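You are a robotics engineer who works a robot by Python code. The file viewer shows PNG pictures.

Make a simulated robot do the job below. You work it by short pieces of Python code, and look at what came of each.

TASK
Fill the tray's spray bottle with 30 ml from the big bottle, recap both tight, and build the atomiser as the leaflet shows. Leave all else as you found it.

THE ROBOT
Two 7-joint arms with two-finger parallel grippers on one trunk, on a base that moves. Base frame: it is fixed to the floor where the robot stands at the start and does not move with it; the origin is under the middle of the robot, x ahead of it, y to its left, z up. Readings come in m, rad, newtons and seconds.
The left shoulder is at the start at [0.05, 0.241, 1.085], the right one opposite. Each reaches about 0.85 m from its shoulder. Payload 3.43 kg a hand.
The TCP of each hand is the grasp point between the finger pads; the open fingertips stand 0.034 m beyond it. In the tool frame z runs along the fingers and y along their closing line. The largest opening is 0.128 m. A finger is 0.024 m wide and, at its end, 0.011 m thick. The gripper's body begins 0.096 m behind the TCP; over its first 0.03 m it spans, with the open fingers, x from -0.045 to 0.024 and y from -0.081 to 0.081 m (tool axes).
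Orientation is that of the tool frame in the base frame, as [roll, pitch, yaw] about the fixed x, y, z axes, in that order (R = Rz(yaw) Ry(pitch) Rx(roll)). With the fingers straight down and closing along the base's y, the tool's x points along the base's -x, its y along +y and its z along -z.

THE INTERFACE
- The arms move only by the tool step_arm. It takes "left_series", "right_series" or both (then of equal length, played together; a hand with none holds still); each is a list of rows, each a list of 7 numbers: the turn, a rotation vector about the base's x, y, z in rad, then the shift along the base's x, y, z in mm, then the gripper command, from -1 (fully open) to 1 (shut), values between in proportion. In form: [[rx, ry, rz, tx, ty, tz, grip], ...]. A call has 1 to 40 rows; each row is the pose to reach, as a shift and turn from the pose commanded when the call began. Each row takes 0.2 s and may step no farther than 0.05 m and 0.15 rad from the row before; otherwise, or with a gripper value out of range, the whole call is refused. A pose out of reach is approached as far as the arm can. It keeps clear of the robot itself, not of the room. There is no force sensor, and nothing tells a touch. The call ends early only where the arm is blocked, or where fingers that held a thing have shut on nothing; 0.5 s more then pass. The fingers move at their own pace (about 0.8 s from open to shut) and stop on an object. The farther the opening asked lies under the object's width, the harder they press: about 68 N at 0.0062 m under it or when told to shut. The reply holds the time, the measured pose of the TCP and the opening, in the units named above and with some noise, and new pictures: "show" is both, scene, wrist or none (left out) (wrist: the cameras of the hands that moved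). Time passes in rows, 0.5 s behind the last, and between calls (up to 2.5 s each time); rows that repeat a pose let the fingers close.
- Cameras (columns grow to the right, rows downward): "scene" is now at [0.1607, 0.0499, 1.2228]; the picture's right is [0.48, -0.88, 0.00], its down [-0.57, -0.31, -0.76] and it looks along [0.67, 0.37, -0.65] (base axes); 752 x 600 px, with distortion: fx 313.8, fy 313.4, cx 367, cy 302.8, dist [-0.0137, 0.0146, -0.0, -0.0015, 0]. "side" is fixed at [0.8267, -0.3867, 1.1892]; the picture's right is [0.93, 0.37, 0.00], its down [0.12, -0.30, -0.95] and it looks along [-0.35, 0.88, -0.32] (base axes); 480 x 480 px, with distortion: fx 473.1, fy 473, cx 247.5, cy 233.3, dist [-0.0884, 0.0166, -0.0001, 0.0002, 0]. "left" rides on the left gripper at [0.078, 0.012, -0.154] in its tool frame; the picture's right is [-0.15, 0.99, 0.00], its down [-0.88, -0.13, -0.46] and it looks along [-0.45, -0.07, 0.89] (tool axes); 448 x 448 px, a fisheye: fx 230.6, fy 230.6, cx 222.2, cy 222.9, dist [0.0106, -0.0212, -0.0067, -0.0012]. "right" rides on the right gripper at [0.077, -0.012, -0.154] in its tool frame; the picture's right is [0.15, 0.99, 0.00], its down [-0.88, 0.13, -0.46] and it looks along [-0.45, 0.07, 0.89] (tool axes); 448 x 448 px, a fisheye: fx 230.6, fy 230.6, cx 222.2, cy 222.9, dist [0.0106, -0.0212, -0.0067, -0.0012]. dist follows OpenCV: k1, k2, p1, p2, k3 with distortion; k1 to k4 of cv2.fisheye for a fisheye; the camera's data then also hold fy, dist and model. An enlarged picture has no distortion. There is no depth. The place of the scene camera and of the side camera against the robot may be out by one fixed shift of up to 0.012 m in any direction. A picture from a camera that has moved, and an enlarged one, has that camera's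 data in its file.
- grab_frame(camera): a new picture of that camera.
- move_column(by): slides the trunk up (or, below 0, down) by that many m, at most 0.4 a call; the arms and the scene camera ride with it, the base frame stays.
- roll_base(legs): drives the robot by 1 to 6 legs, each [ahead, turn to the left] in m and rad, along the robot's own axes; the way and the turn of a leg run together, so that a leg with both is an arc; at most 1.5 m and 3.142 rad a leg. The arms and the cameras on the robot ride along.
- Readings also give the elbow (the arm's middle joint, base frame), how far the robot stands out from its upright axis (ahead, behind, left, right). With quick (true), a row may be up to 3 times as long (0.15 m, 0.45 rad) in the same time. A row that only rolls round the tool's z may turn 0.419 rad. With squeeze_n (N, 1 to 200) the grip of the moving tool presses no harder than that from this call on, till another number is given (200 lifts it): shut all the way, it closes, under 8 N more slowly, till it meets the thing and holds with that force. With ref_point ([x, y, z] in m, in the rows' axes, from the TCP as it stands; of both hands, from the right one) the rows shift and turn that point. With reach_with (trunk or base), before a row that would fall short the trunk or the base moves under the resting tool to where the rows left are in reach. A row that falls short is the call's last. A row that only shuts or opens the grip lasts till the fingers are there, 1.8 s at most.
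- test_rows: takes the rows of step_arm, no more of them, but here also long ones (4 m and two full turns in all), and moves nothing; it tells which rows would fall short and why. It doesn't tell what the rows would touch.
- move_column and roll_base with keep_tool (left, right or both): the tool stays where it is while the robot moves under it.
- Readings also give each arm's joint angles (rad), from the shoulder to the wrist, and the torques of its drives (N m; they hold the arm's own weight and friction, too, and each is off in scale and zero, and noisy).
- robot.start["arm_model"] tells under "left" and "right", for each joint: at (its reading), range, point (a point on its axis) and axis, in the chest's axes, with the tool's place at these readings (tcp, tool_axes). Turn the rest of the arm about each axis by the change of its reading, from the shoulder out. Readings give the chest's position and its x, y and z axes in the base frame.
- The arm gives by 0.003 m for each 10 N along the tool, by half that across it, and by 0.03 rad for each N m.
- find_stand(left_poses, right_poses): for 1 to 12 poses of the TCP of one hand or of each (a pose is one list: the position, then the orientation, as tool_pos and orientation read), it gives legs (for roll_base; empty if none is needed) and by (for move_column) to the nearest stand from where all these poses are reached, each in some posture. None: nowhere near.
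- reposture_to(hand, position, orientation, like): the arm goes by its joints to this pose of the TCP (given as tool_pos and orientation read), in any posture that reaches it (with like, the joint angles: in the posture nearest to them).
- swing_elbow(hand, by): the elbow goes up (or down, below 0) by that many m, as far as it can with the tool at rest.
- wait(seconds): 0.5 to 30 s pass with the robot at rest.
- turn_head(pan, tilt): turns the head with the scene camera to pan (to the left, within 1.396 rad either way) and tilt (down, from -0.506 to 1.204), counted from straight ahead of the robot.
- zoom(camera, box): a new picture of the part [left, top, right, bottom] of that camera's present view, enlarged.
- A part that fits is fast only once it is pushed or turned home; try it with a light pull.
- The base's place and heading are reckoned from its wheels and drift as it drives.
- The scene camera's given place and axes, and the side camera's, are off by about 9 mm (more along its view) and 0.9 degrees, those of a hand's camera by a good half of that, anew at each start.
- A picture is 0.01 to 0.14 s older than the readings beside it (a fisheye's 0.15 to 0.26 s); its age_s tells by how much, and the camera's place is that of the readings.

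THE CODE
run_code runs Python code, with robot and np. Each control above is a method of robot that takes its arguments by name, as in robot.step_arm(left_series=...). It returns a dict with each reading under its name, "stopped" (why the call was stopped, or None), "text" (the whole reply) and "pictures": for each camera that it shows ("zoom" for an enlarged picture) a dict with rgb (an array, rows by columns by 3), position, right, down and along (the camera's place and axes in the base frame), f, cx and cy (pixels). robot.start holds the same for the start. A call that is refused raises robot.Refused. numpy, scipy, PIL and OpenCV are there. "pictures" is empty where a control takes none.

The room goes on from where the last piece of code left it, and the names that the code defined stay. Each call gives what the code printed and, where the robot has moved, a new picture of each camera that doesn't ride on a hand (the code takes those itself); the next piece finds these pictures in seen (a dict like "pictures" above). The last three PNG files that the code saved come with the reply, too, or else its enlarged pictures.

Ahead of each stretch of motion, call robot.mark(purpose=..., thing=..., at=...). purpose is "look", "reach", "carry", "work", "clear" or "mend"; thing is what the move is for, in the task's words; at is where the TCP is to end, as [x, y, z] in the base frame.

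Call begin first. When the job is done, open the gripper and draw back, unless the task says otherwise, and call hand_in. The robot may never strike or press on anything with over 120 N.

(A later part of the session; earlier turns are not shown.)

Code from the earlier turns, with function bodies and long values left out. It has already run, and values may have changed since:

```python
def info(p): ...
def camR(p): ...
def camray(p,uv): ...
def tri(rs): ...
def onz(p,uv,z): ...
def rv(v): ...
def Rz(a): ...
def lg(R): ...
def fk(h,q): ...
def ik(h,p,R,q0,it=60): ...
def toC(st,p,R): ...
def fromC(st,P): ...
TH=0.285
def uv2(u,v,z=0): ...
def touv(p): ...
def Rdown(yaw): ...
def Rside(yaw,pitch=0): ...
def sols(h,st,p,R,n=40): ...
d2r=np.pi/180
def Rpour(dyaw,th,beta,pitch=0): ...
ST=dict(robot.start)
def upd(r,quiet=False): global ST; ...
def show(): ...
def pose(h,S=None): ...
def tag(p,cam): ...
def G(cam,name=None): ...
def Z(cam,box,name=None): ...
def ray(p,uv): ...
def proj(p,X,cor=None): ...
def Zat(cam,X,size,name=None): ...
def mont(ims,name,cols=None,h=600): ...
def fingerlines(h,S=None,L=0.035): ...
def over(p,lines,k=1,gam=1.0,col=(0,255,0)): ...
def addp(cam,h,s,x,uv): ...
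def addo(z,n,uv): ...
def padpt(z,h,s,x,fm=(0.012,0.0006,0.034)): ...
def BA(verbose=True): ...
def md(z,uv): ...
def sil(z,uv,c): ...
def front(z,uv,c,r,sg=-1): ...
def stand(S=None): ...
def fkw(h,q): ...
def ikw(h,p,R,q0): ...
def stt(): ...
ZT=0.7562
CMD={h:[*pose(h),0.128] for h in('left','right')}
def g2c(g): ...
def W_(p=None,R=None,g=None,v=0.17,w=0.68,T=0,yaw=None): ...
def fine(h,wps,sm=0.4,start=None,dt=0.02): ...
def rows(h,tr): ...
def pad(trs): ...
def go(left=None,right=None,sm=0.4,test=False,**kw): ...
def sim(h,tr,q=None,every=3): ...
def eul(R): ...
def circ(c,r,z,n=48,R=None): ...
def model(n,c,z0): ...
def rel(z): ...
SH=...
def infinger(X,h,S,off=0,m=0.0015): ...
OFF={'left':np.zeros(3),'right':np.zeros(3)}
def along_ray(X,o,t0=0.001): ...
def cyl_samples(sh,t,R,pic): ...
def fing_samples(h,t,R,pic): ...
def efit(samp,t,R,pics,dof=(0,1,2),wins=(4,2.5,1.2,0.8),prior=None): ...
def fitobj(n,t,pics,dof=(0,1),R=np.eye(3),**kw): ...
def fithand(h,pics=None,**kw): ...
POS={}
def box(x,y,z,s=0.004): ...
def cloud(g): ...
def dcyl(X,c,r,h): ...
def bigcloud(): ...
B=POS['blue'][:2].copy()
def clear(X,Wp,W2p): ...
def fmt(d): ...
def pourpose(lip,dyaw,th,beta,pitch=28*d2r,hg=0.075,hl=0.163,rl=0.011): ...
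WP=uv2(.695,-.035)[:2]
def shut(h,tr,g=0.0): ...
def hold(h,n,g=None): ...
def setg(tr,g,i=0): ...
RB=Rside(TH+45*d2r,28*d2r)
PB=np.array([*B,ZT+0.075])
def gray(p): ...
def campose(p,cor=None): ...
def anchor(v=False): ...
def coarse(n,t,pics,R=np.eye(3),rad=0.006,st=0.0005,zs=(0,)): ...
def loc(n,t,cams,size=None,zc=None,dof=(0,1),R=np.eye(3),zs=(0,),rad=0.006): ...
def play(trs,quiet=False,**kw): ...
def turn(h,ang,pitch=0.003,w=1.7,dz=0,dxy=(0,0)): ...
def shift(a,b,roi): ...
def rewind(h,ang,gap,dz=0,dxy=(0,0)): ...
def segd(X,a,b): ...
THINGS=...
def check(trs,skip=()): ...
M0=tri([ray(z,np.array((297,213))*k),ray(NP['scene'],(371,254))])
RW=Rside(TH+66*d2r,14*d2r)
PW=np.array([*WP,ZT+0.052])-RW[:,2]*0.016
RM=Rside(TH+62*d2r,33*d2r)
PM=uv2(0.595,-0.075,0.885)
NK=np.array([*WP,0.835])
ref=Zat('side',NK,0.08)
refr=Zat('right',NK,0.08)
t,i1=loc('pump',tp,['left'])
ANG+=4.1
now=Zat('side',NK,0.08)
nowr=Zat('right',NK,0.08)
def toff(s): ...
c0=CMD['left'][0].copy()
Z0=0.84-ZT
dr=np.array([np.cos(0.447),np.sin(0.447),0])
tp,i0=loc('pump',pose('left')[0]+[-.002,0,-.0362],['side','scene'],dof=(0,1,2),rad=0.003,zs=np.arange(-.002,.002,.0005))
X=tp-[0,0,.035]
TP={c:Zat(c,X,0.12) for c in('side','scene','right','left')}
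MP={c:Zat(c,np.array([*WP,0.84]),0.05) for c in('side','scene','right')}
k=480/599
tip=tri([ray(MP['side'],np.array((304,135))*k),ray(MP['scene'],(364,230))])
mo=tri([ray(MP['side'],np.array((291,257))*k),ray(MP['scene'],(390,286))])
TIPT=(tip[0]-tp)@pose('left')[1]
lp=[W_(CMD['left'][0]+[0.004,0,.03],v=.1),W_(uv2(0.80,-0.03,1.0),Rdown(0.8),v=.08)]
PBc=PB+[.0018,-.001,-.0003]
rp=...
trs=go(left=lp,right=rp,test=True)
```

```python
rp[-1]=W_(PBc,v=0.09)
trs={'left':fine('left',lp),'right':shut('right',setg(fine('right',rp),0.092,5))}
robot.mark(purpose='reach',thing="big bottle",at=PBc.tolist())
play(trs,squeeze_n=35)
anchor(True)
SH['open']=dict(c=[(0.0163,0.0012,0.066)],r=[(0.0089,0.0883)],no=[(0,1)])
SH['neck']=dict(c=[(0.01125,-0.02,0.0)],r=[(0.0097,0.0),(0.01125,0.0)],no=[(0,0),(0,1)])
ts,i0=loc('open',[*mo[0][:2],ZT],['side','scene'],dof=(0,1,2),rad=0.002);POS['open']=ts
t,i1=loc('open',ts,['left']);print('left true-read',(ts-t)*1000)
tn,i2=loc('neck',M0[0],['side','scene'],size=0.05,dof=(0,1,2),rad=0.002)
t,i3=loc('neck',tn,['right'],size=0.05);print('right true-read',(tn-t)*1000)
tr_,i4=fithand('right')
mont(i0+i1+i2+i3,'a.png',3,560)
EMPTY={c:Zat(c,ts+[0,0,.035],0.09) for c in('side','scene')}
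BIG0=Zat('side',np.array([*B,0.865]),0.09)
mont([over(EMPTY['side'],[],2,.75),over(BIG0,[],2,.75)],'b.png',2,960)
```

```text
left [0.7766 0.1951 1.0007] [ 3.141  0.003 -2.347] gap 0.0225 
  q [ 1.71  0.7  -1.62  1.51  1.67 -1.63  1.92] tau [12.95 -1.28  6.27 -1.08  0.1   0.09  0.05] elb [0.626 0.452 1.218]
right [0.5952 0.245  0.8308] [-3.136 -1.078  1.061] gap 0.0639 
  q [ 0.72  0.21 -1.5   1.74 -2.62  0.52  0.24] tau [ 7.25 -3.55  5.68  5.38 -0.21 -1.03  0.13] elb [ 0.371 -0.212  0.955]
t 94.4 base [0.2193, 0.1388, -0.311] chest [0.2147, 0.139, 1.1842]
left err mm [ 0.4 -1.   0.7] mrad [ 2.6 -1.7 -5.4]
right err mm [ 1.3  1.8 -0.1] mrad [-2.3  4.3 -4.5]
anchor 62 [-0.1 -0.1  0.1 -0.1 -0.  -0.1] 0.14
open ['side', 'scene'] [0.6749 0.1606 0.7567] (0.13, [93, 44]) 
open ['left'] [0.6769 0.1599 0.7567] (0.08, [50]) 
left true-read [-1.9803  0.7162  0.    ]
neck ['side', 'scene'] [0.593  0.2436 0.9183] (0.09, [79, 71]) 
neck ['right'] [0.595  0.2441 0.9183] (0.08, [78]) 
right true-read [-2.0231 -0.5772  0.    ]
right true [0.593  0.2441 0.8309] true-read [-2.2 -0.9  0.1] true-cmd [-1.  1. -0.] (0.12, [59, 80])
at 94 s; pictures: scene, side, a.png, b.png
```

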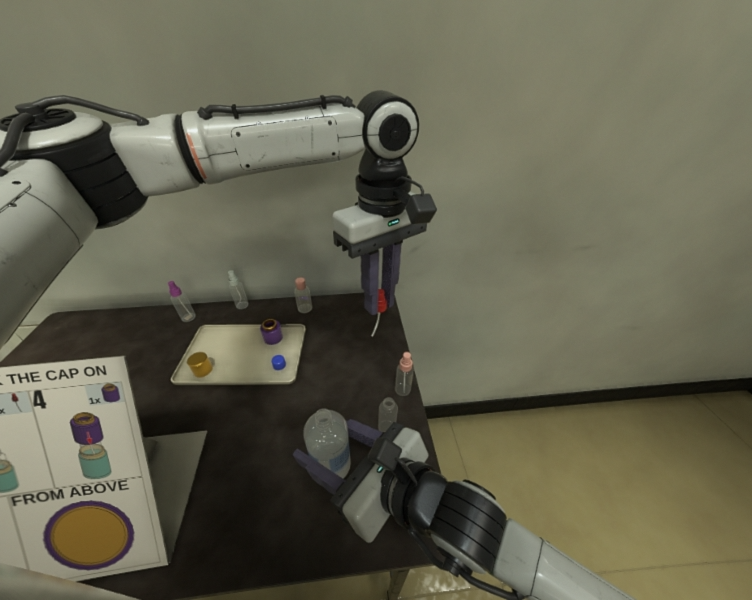

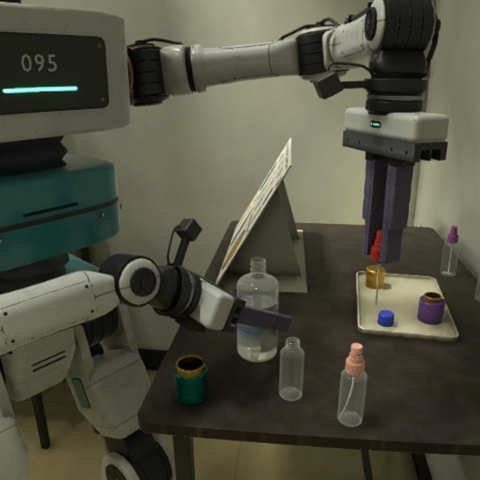

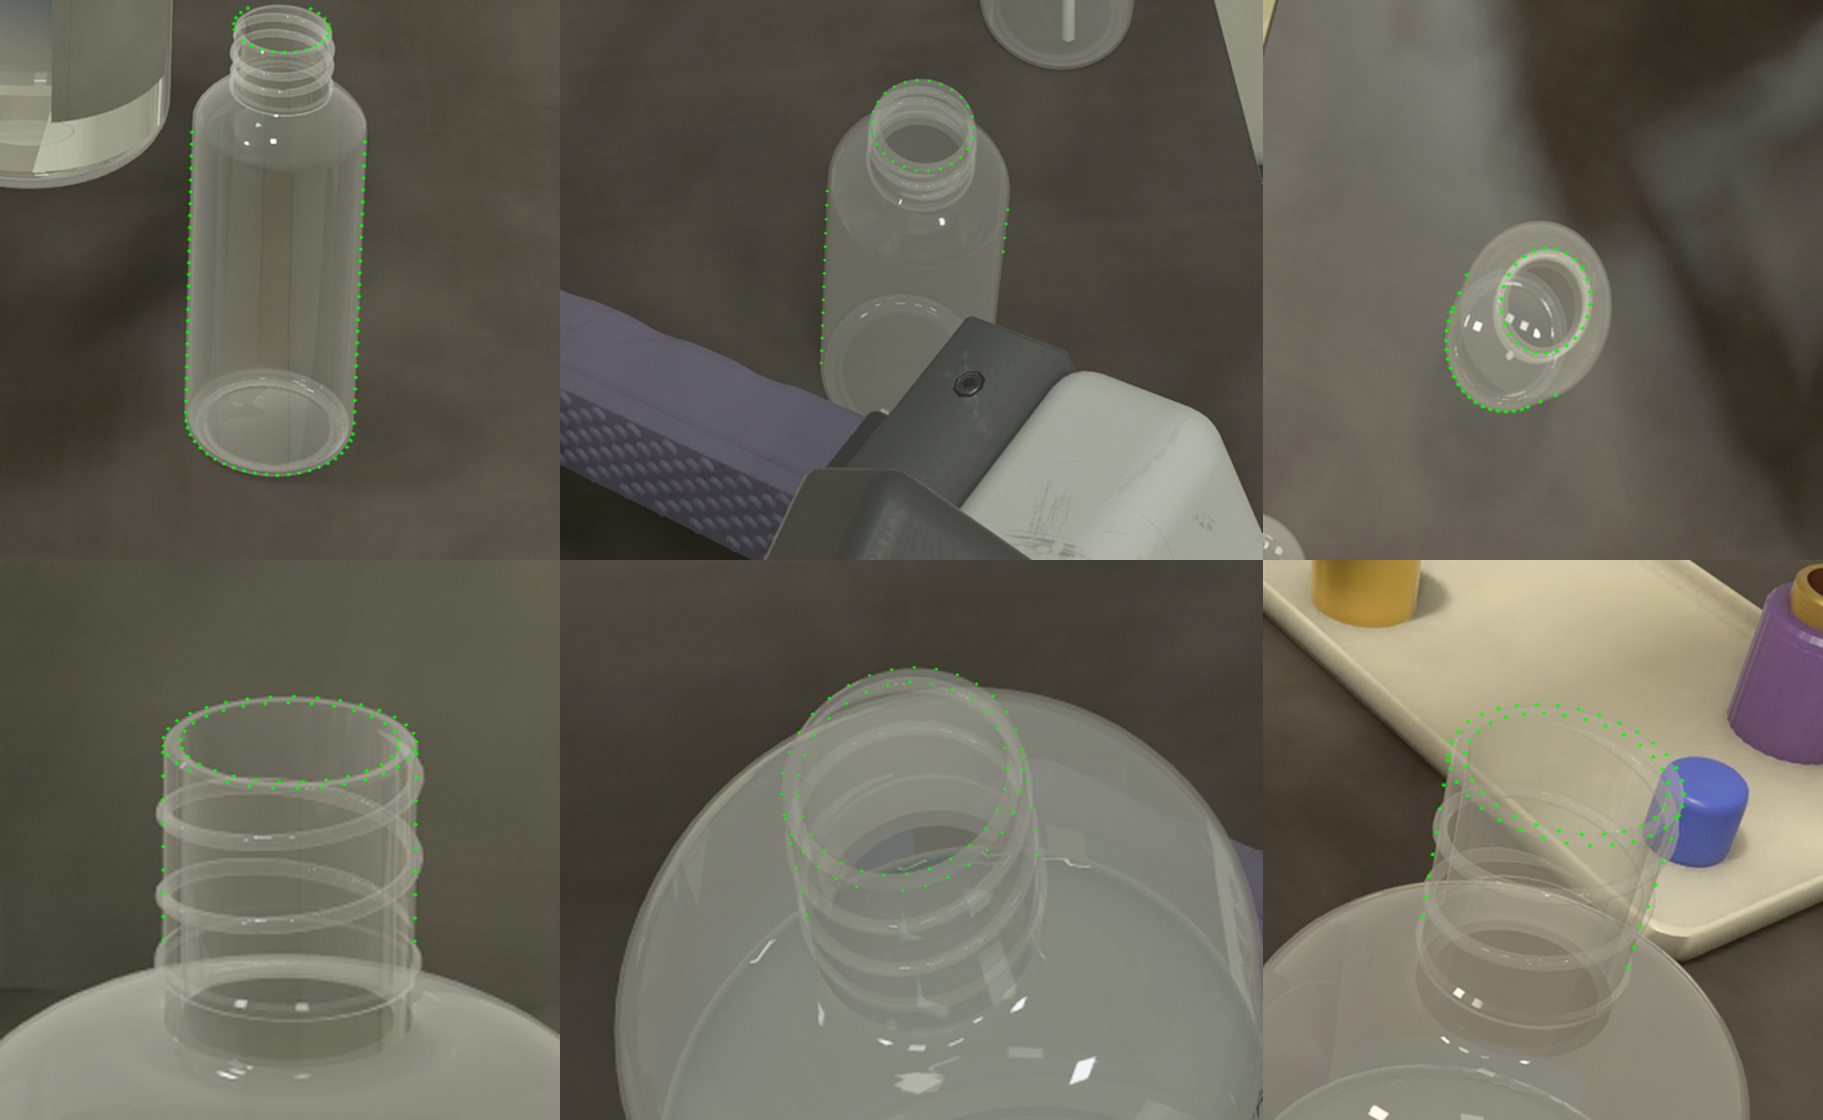

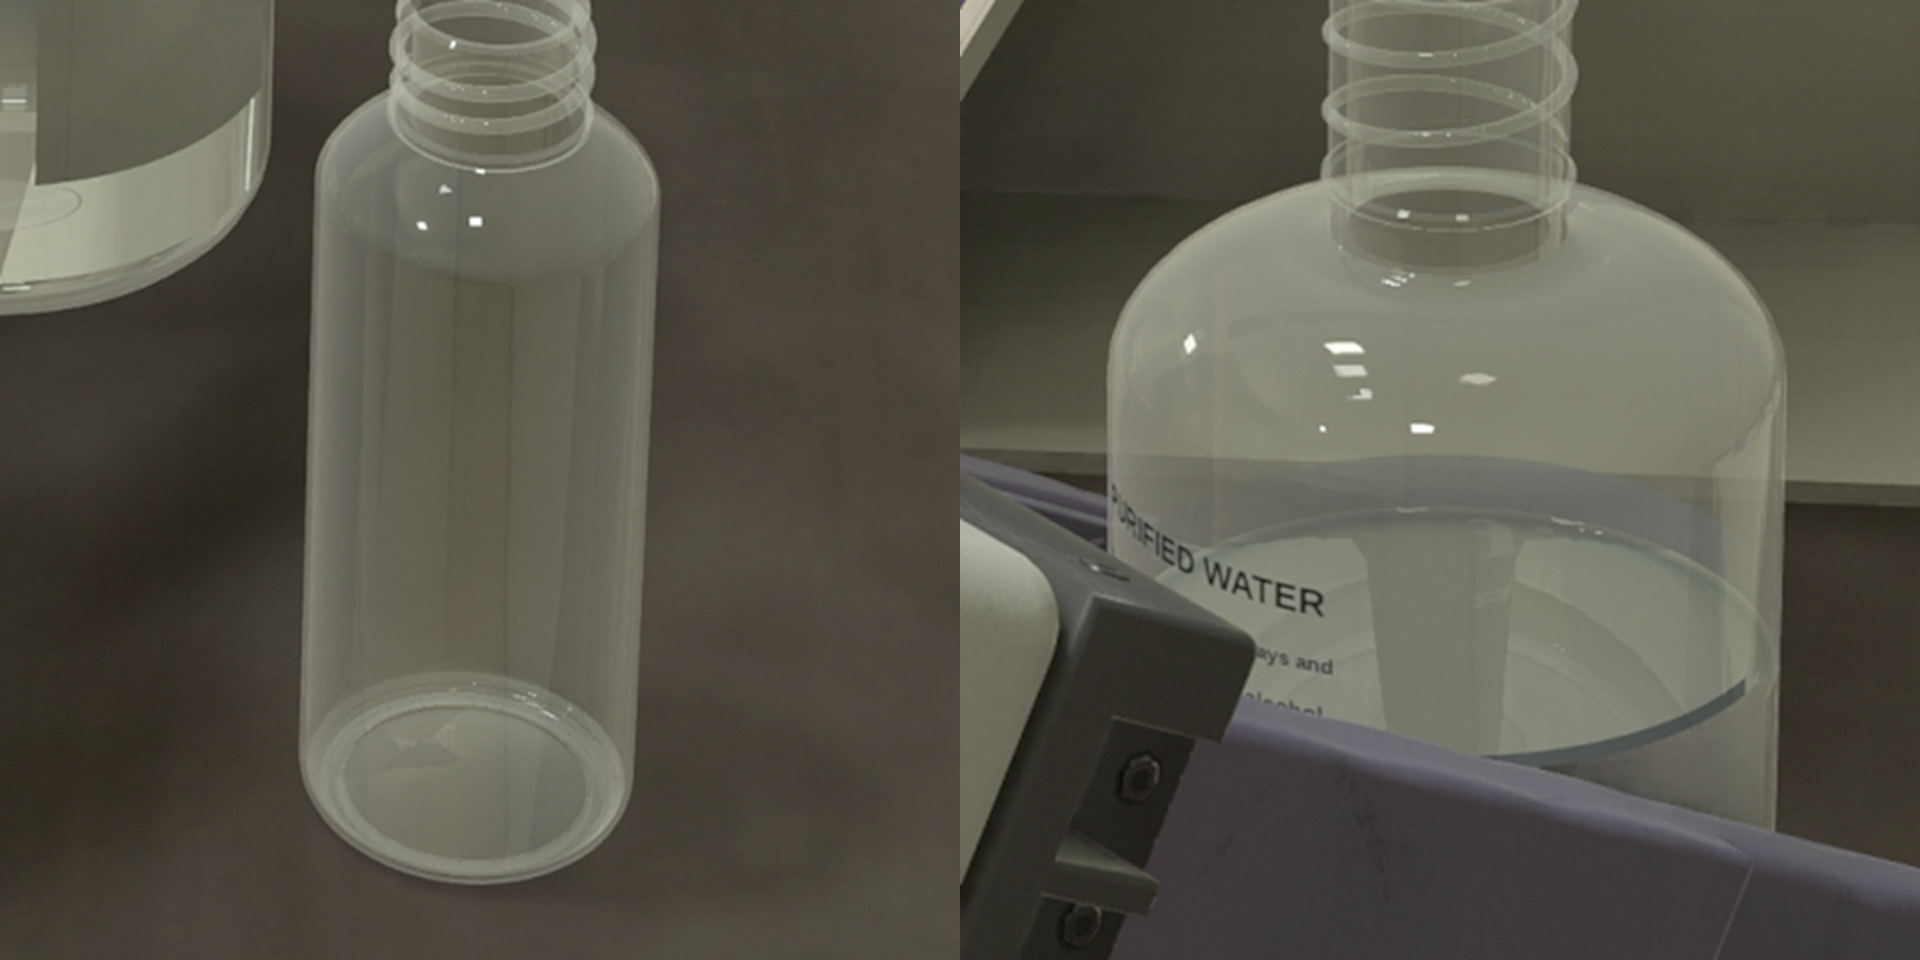

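```python
def rbig(z): return np.where(z<0.006,0.0313-0.004*(1-np.sqrt(np.clip(1-((0.006-z)/0.004)**2,0,1))),np.where(z<0.120,0.0313,np.where(z<0.139,0.0097+0.0216*np.clip(1-(np.clip(z-0.12,0,1)/0.019)**2,0,1)**0.6,0.0097)))
zz=np.arange(0.002,0.162,0.0001)+.00005;rr=rbig(zz)
def vret(th,head=0):
    x=np.clip((0.0097-((0.162-zz)*np.cos(th)+head)/np.sin(th))/rr,-1,1);return (rr**2*(np.arccos(x)-x*np.sqrt(1-x*x))).sum()*1e-4*1e6
V0=(np.pi*rr[zz<0.0913]**2).sum()*100;print('V0',V0,[(a,round(V0-vret(a*d2r),1)) for a in range(66,84)])
im=over(BIG0,[circ(tn,float(rbig(np.array(z)))+.0008,ZT+z) for z in(0.11,0.12,0.126,0.131,0.135,0.138)]+[circ(tn,0.0313,ZT+.0913)],2,.75)
im2=over(EMPTY['side'],[circ(ts+[z*.01,z*.005,0],0.0155,ZT+z) for z in(0.002,0.042)],2,.75);mont([im,im2],'a.png',2,960)
SH['mouth']=dict(c=[],r=[(0.0089,0.0),(0.0077,0.0)])
MP={c:Zat(c,mo[0],0.04) for c in('side','scene')}
MO,_,i0,q=fitobj('mouth',coarse('mouth',mo[0],list(MP.values()),rad=0.0015,st=.00025),list(MP.values()),(0,1,2),wins=(.6,.4));print('mouth',MO,q);mont(i0,'b.png',2,600)
pr,Rr=pose('right');NT=(tn+[.002,.0006,0]-pr)@Rr;AT=np.array([0,0,1.])@Rr;print('mouth in tool',NT,AT)
DY=TH-40*d2r;BE=35*d2r;DD=np.array([np.cos(DY),np.sin(DY),0]);AX=np.cross([0,0,1],DD);RUP=Rr.copy();YW=DY+np.pi/2-BE-(TH+45*d2r)
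ROFF=np.array([-.0015,.0005,0])
def ppose(lip,deg,f=1):
    Rb=rv(AX*deg*d2r);R=Rb@Rz(YW*f)@RUP;return lip-Rb@DD*0.0097-R@NT-ROFF,R
c0=CMD['right'][0];L0_=tn+DD*0.0097
def pw(lip,deg,f=1,**k): p,R=ppose(lip,deg,f);return W_(p,R,**k)
rp=[W_(c0+[0,0,.025],v=.05)]+[pw(MO+(L0_-MO)*[1,1,0]*(1-s)**1.3+[0,0,h],a,s,v=.08,w=.3) for s,a,h in[(.25,16,.098),(.5,32,.078),(.75,48,.046),(.9,59,.022),(1,66,.010)]]
trs=go(right=rp,sm=0.8,test=True);check(trs,skip=('big','bigneck'));sim('right',trs['right'])
BC=np.vstack([circ((0,0),float(rbig(np.array(z)))+(.001 if z<.14 else .0022),z-0.162,36) for z in np.arange(0,0.1621,0.002)])
def bott(p,R): return BC@(R@RUP.T).T+p+ROFF+R@NT
print([(round(bott(p,R)[:,2].min()-ZT,3),float(dcyl(bott(p,R),MO,.0162,.074)),float(dcyl(bott(p,R),MO,.0095,.0883)),float(dcyl(bott(p,R),POS['teal'],.0224,.054))) for p,R,g in trs['right'][::2]])
```

```text
V0 274.19131944964244 [(66, np.float64(-95.6)), (67, np.float64(-91.8)), (68, np.float64(-87.6)), (69, np.float64(-82.9)), (70, np.float64(-77.8)), (71, np.float64(-72.2)), (72, np.float64(-65.9)), (73, np.float64(-58.8)), (74, np.float64(-50.9)), (75, np.float64(-41.8)), (76, np.float64(-31.5)), (77, np.float64(-20.2)), (78, np.float64(-8.2)), (79, np.float64(4.3)), (80, np.float64(17.2)), (81, np.float64(30.4)), (82, np.float64(43.8)), (83, np.float64(57.4))]
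mouth [0.6754 0.1604 0.8446] (0.08, [50, 49])
mouth in tool [ 0.0767 -0.     -0.0421] [ 0.881  -0.0026 -0.4731]
{'right': 28} every row is in reach
right 28 q [ 0.75  0.18 -1.23  1.58 -1.87  0.98  0.73] {'lim': 0.246, 'j6': 0.51, 'arm-leaf': 0.344, 'hand-leaf': 0.183, 'table': 0.016, 'teal': 0.018, 'spray': 0.029, 'pink': 0.085, 'purple': 0.265, 'gold': 0.3, 'bluecap': 0.194}
hand-hand 0.102
0 True [ 0.72  0.21 -1.51  1.74 -2.62  0.51  0.24] elb [ 0.37 -0.21  0.95]
3 True [ 0.74  0.22 -1.49  1.79 -2.6   0.56  0.26] elb [ 0.37 -0.22  0.96]
6 True [ 0.74  0.23 -1.45  1.82 -2.54  0.61  0.33] elb [ 0.37 -0.22  0.96]
9 True [ 0.73  0.24 -1.4   1.82 -2.46  0.66  0.42] elb [ 0.37 -0.22  0.96]
12 True [ 0.72  0.24 -1.36  1.82 -2.37  0.72  0.5 ] elb [ 0.37 -0.22  0.96]
15 True [ 0.72  0.24 -1.33  1.79 -2.27  0.77  0.57] elb [ 0.37 -0.22  0.96]
18 True [ 0.72  0.23 -1.29  1.75 -2.16  0.82  0.63] elb [ 0.37 -0.22  0.96]
21 True [ 0.73  0.22 -1.27  1.69 -2.03  0.88  0.68] elb [ 0.37 -0.22  0.96]
24 True [ 0.74  0.19 -1.24  1.61 -1.91  0.95  0.71] elb [ 0.38 -0.21  0.96]
27 True [ 0.75  0.18 -1.23  1.58 -1.87  0.98  0.73] elb [ 0.38 -0.21  0.96]
[(np.float64(0.001), 0.069, 0.075, 0.09), (np.float64(0.011), 0.069, 0.075, 0.09), (np.float64(0.022), 0.068, 0.074, 0.089), (np.float64(0.025), 0.066, 0.071, 0.085), (np.float64(0.025), 0.064, 0.067, 0.08), (np.float64(0.023), 0.06, 0.062, 0.076), (np.float64(0.021), 0.055, 0.055, 0.072), (np.float64(0.019), 0.048, 0.047, 0.067), (np.float64(0.016), 0.04, 0.037, 0.063), (np.float64(0.013), 0.03, 0.026, 0.059), (np.float64(0.012), 0.019, 0.018, 0.055), (np.float64(0.011), 0.011, 0.013, 0.052), (np.float64(0.012), 0.005, 0.009, 0.049), (np.float64(0.014), 0.004, 0.004, 0.048)]
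at 94 s; pictures: scene, side, a.png, b.png
```

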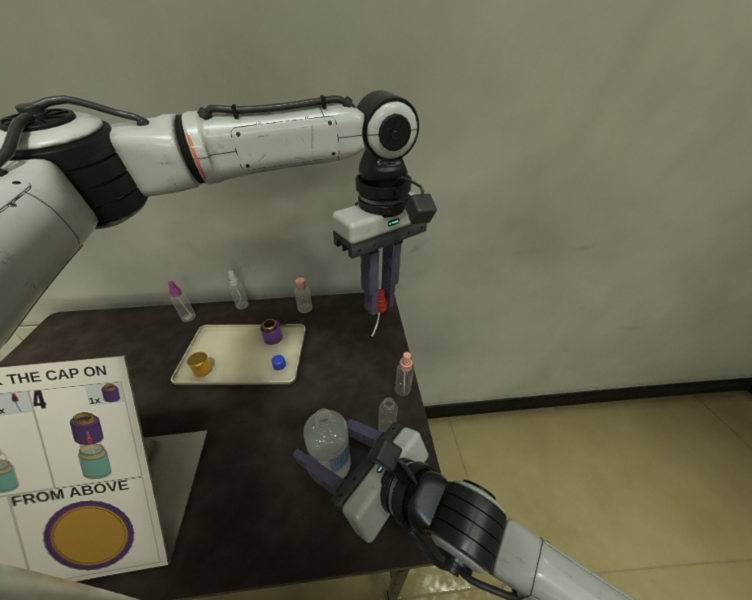

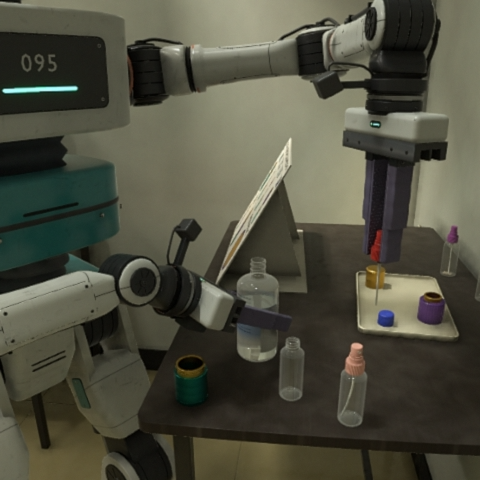

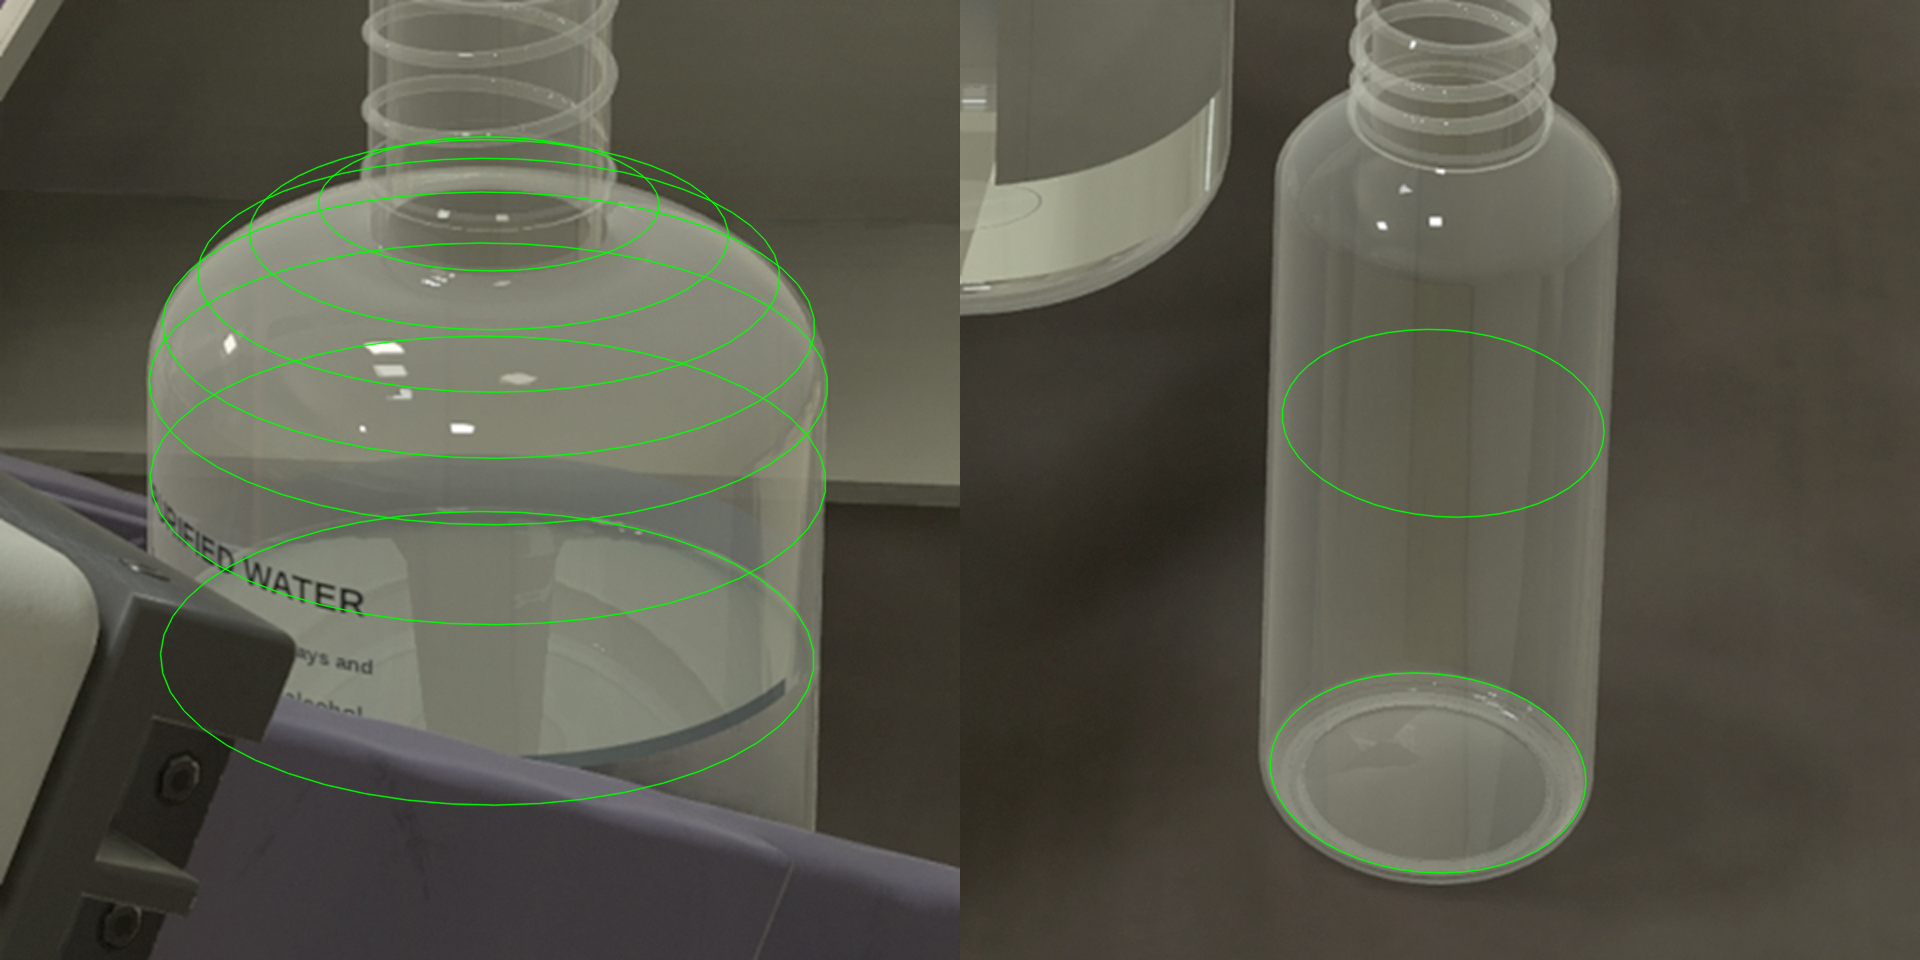

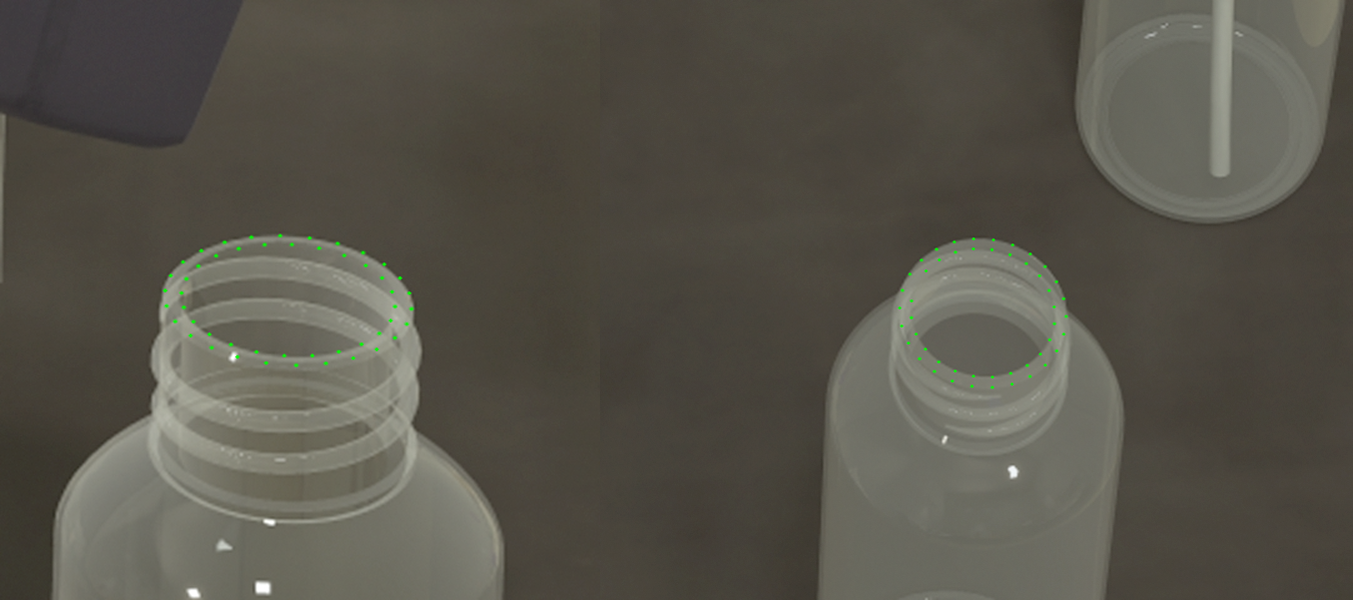

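```python
WAY=[(.25,16,.103),(.5,32,.085),(.72,48,.056),(.87,61,.030)]
def wayp(s,a,h,**k): return pw(MO+(L0_-MO)*[1,1,0]*(1-s)**1.3+[0,0,h],a,s,**k)
UP0=[CMD['right'][0].copy(),CMD['right'][1].copy()]
rp=[W_(c0+[0,0,.025],v=.05)]+[wayp(*w,v=.08,w=.3) for w in WAY]+[pw(MO-DD*.002+[0,0,.013],72,v=.05,w=.17)]
trs=go(right=rp,sm=0.8,test=True);check(trs,skip=('big','bigneck'))
print(np.min([(round(bott(p,R)[:,2].min()-ZT,3),float(dcyl(bott(p,R),MO,.0162,.074)),float(dcyl(bott(p,R),MO,.0095,.0883))) for p,R,g in trs['right'][4:]],0))
robot.mark(purpose='carry',thing="big bottle, to the spray bottle's mouth",at=rp[-1]['p'].tolist())
play(trs)
def lipstate(name='a.png',fit=True,size=0.06):
    anchor();p,R=pose('right');a=R@AT;Rb=rv(np.cross([0,0,1],a)/np.linalg.norm(a[:2])*np.arccos(a[2]))
    m=p+R@NT+OFF['right'];pics=[Zat(c,(m+MO)/2,size) for c in('side','scene','left','right')]
    m2,_,im,q=fitobj('neck',coarse('neck',m,pics[:2],Rb,0.003,zs=np.arange(-.003,.0031,.0005)),pics[:2],(0,1,2),Rb,wins=(.8,.5))
    OFF['right']=m2-p-R@NT;d=np.r_[a[:2]/np.linalg.norm(a[:2]),0];lip=m2+Rb@d*0.0097
    print('t',ST['time'],'tilt',np.degrees(np.arccos(a[2])).round(2),'lip rel mouth (along,lat,up) mm',(np.array([DD,AX,[0,0,1]])@(lip-MO)*1000).round(1),'off',(OFF['right']*1000).round(1),q)
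    lv=Zat('side',POS['open']+[0,0,.048],0.12)
    mont(im+[over(lv,[circ(POS['open']+[.0002,0,0],0.0155,ZT+.042)],1,.75)]+[over(x,[],1,.75) for x in pics[2:]]+[over(Zat('side',m-a*.07,0.2),[],1,.75)],name,3,600);return lip,lv
OFF['right']=np.array([-.002,-.0006,0]);lip,lv=lipstate()
```

```text
{'right': 33} every row is in reach
right 33 q [ 0.76  0.17 -1.2   1.55 -1.76  1.02  0.73] {'lim': 0.246, 'j6': 0.51, 'arm-leaf': 0.344, 'hand-leaf': 0.183, 'table': 0.028, 'teal': 0.023, 'spray': 0.029, 'pink': 0.082, 'purple': 0.265, 'gold': 0.3, 'bluecap': 0.194}
hand-hand 0.099
[0.022 0.009 0.008]
left [0.7771 0.1953 1.0004] [ 3.141  0.003 -2.347] gap 0.0225 
  q [ 1.71  0.7  -1.62  1.51  1.67 -1.63  1.92] tau [12.89 -0.97  6.56 -0.75  0.14  0.13  0.04] elb [0.627 0.453 1.219]
right [0.5967 0.1954 0.8389] [-2.255 -0.008 -0.019] gap 0.0639 
  q [ 0.77  0.18 -1.21  1.55 -1.76  1.02  0.74] tau [ 9.96 -4.44  6.15  5.38  0.79 -1.03  0.19] elb [ 0.384 -0.207  0.967]
t 101.4 base [0.2193, 0.1388, -0.311] chest [0.2149, 0.1391, 1.1845]
right err mm [ 0.2 -0.6 -0.5] mrad [-4.   2.8 -1.1]
t 101.4 tilt 72.05 lip rel mouth (along,lat,up) mm [-2.3  0.1 11.5] off [-1.9  1.3 -0.9] (0.07, [74, 1])
at 102 s; pictures: scene, side, a.png
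```

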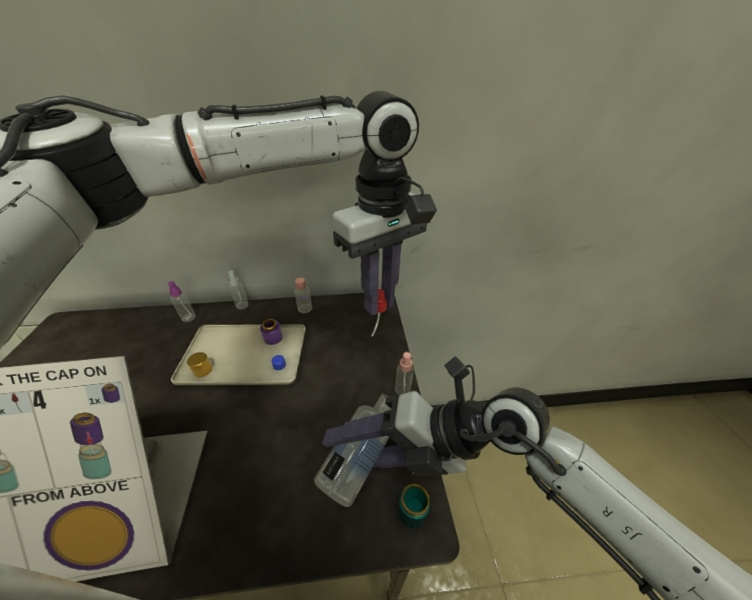

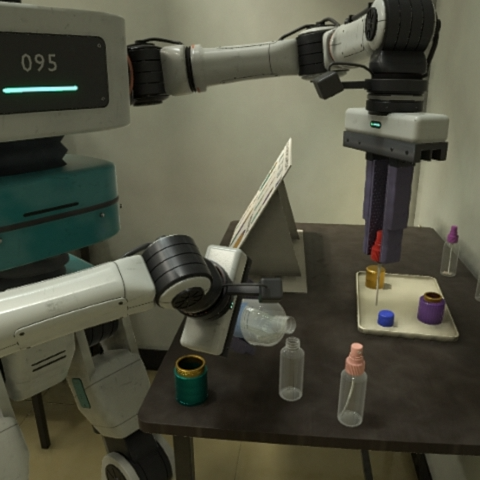

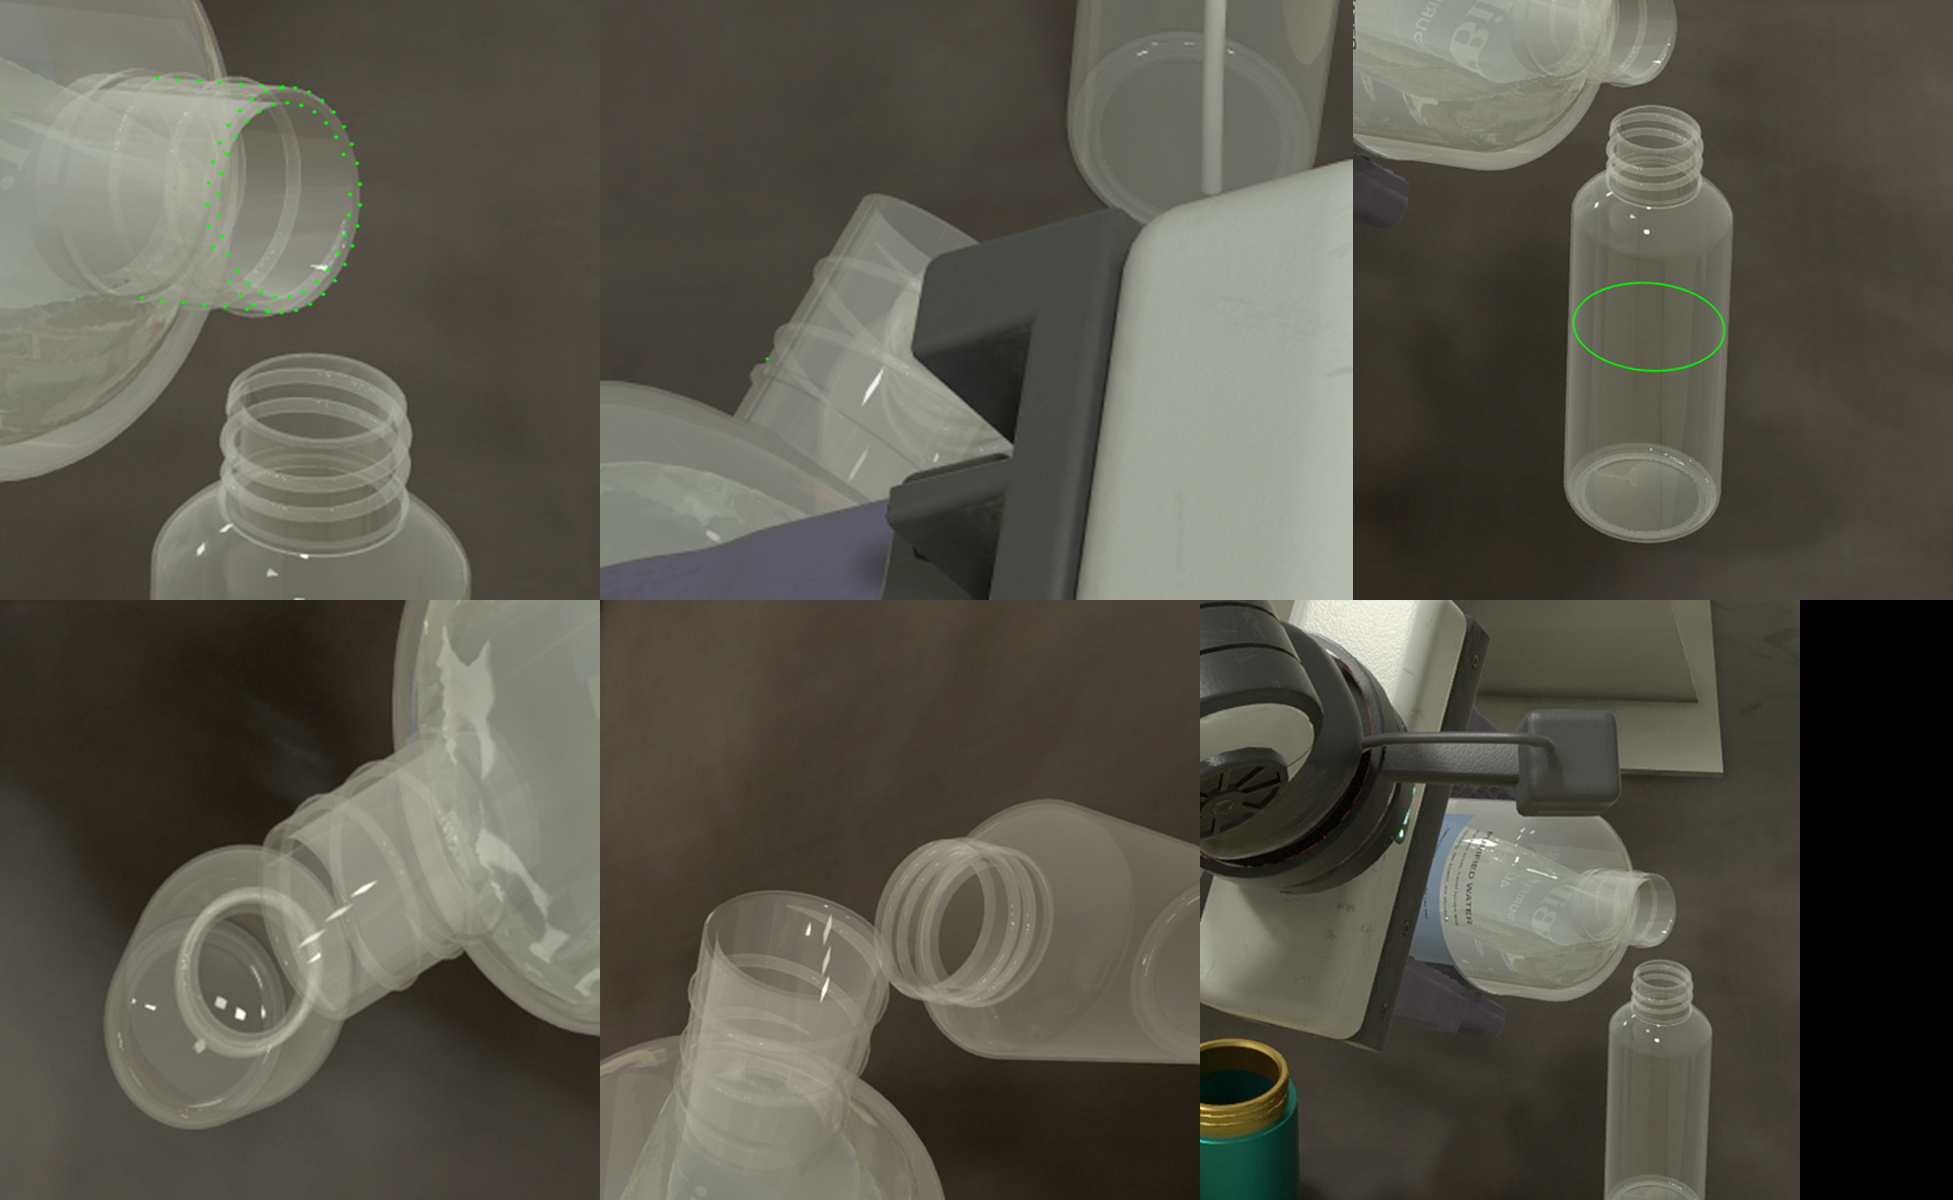

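```python
def tie(pic,n,X,R=np.eye(3),rad=0.004):
    t,_,im,q=fitobj(n,coarse(n,X+[.002,0,0],[pic],R,rad,st=.00025),[pic],(0,1),R,wins=(.6,.4));p,Rr=pic['_T'];pic['_T']=(p+X-t,Rr);return X-t,im
SH['mouth2']=dict(c=[(0.0164,-0.087,-0.0225)],r=[(0.0089,0.0),(0.0077,0.0)],no=[(0,0)])
def lipstate(name='a.png',size=0.06):
    p,R=pose('right');a=R@AT;Rb=rv(np.cross([0,0,1],a)/np.linalg.norm(a[:2])*np.arccos(a[2]))
    m=p+R@NT+OFF['right'];pics=[Zat(c,(m+MO)/2,size) for c in('side','left','right')]
    o=[tie(x,'mouth2',MO)[0]*1000 for x in pics[1:]]
    m2,_,im,q=fitobj('neck',coarse('neck',m,pics,Rb,0.003,zs=np.arange(-.003,.0031,.0005)),pics,(0,1,2),Rb,wins=(.8,.5))
    OFF['right']=m2-p-R@NT;d=np.r_[a[:2]/np.linalg.norm(a[:2]),0];lip=m2+Rb@d*0.0097
    print('t',ST['time'],'tilt',np.degrees(np.arccos(a[2])).round(2),'lip rel mouth (along,lat,up) mm',(np.array([DD,AX,[0,0,1]])@(lip-MO)*1000).round(1),'off',(OFF['right']*1000).round(1),q,np.round(o,1).tolist())
    lv=Zat('side',POS['open']+[0,0,.04],0.125)
    mont([over(x,[],1,.75) for x in pics]+[over(lv,[circ(POS['open']+[.0002,0,0],0.0155,ZT+.042)],1,.75)]+[over(dict(x,rgb=i),[circ(MO,.0089,MO[2])],col=(255,0,0)) for x,i in zip(pics[1:],im[1:])],name,3,600);return lip,lv
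lip,lv=lipstate();LV0=lv
```

```text
t 101.4 tilt 72.05 lip rel mouth (along,lat,up) mm [-2.2  0.2 11.3] off [-1.8  1.3 -1.1] (0.12, [75, 75, 71]) [[-1.5, 0.3, 0.0], [-2.0, 0.3, 0.0]]
at 102 s; pictures: a.png
```

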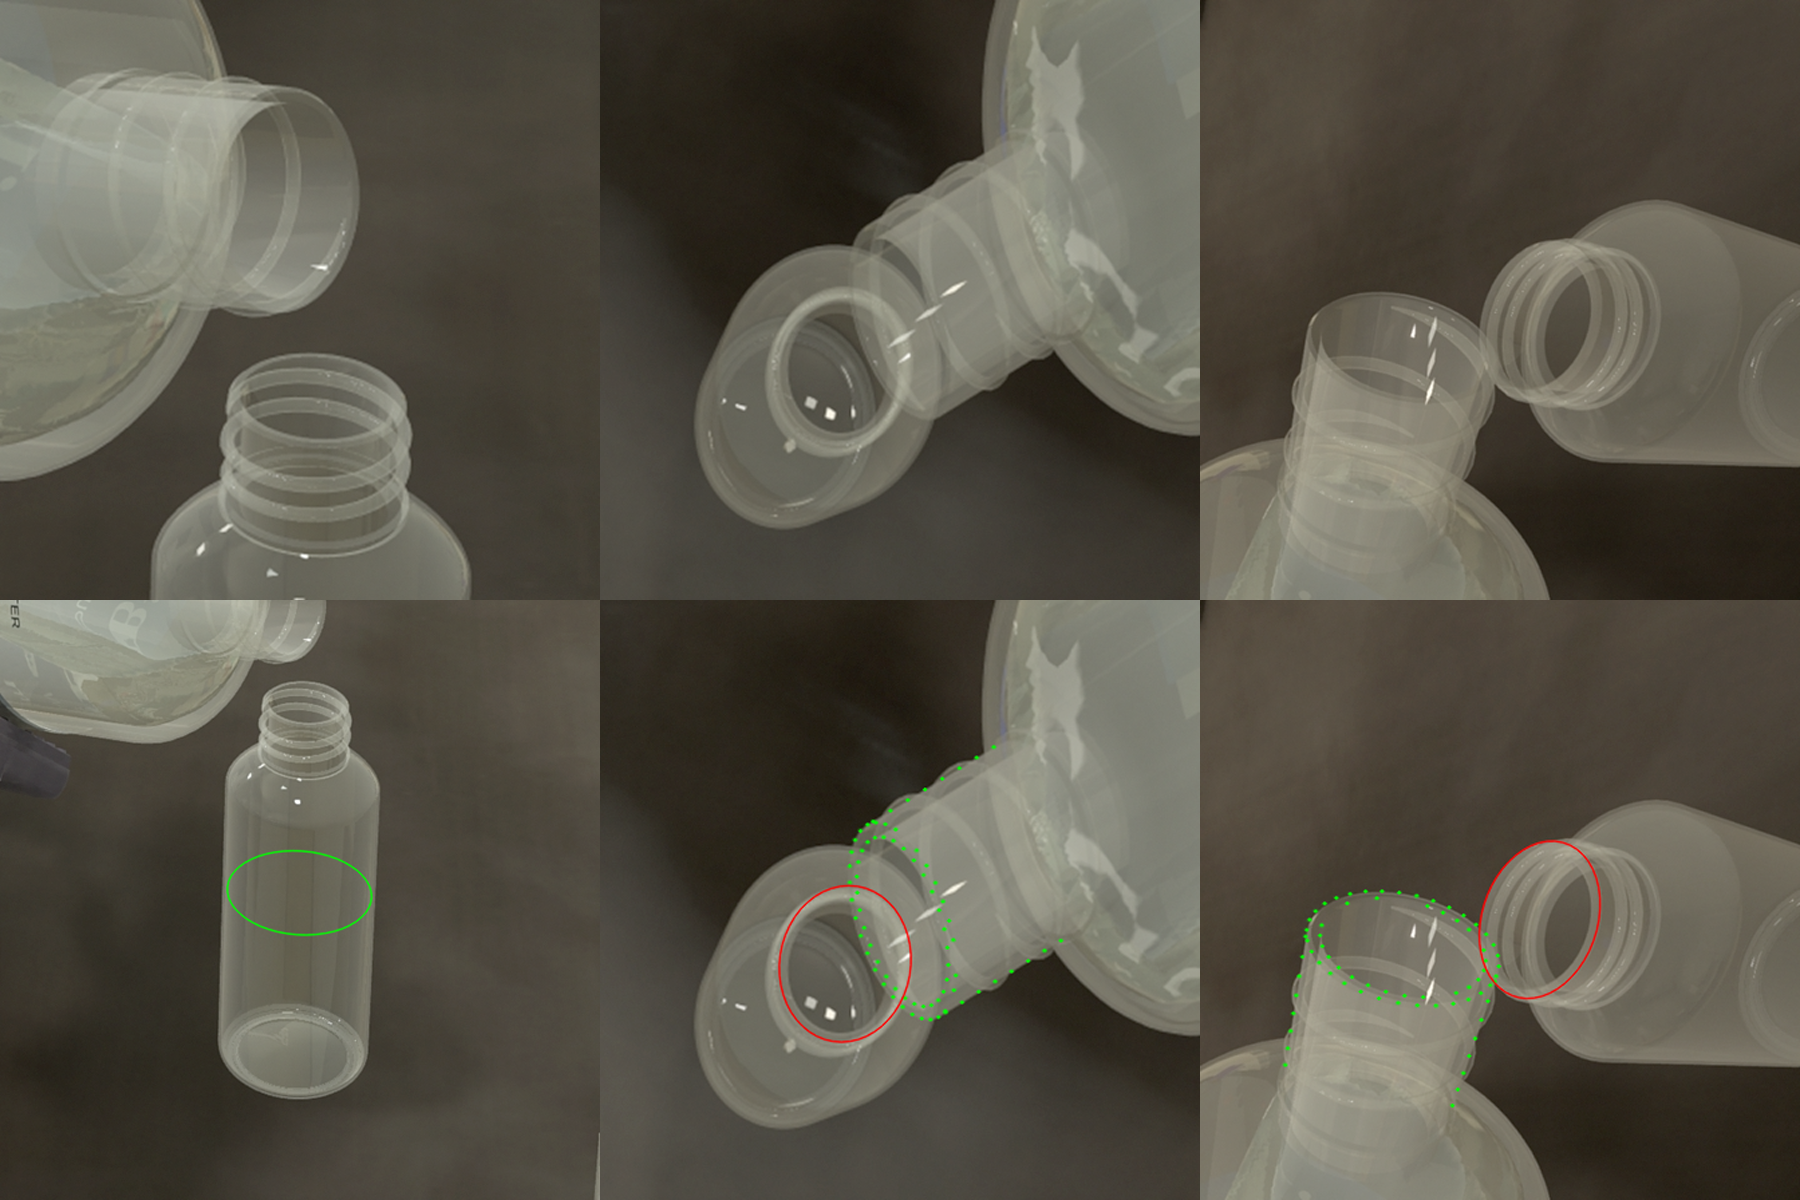

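```python
LC=np.array([-.003,-.0002,.0076]);TILT=72
def lipc(): return MO+DD*LC[0]+AX*LC[1]+[0,0,LC[2]]
def tilt(deg,T,holdT=0,sm=0.4):
    global TILT
    go(right=[pw(lipc(),deg,T=T)]+([W_(T=holdT)] if holdT else []),sm=sm,quiet=True);TILT=deg
robot.mark(purpose='work',thing="big bottle: pour 30 ml into the spray bottle",at=ppose(lipc(),81)[0].tolist())
tilt(77,1.6,sm=0.6);lip,lv=lipstate()
```

```text
t 104.1 tilt 77.13 lip rel mouth (along,lat,up) mm [-3.   0.4  5.7] off [-2.2  1.6 -0.7] (0.1, [74, 75, 73]) [[-1.6, 0.4, 0.0], [-2.3, 1.0, 0.0]]
at 105 s; pictures: scene, side, a.png
```

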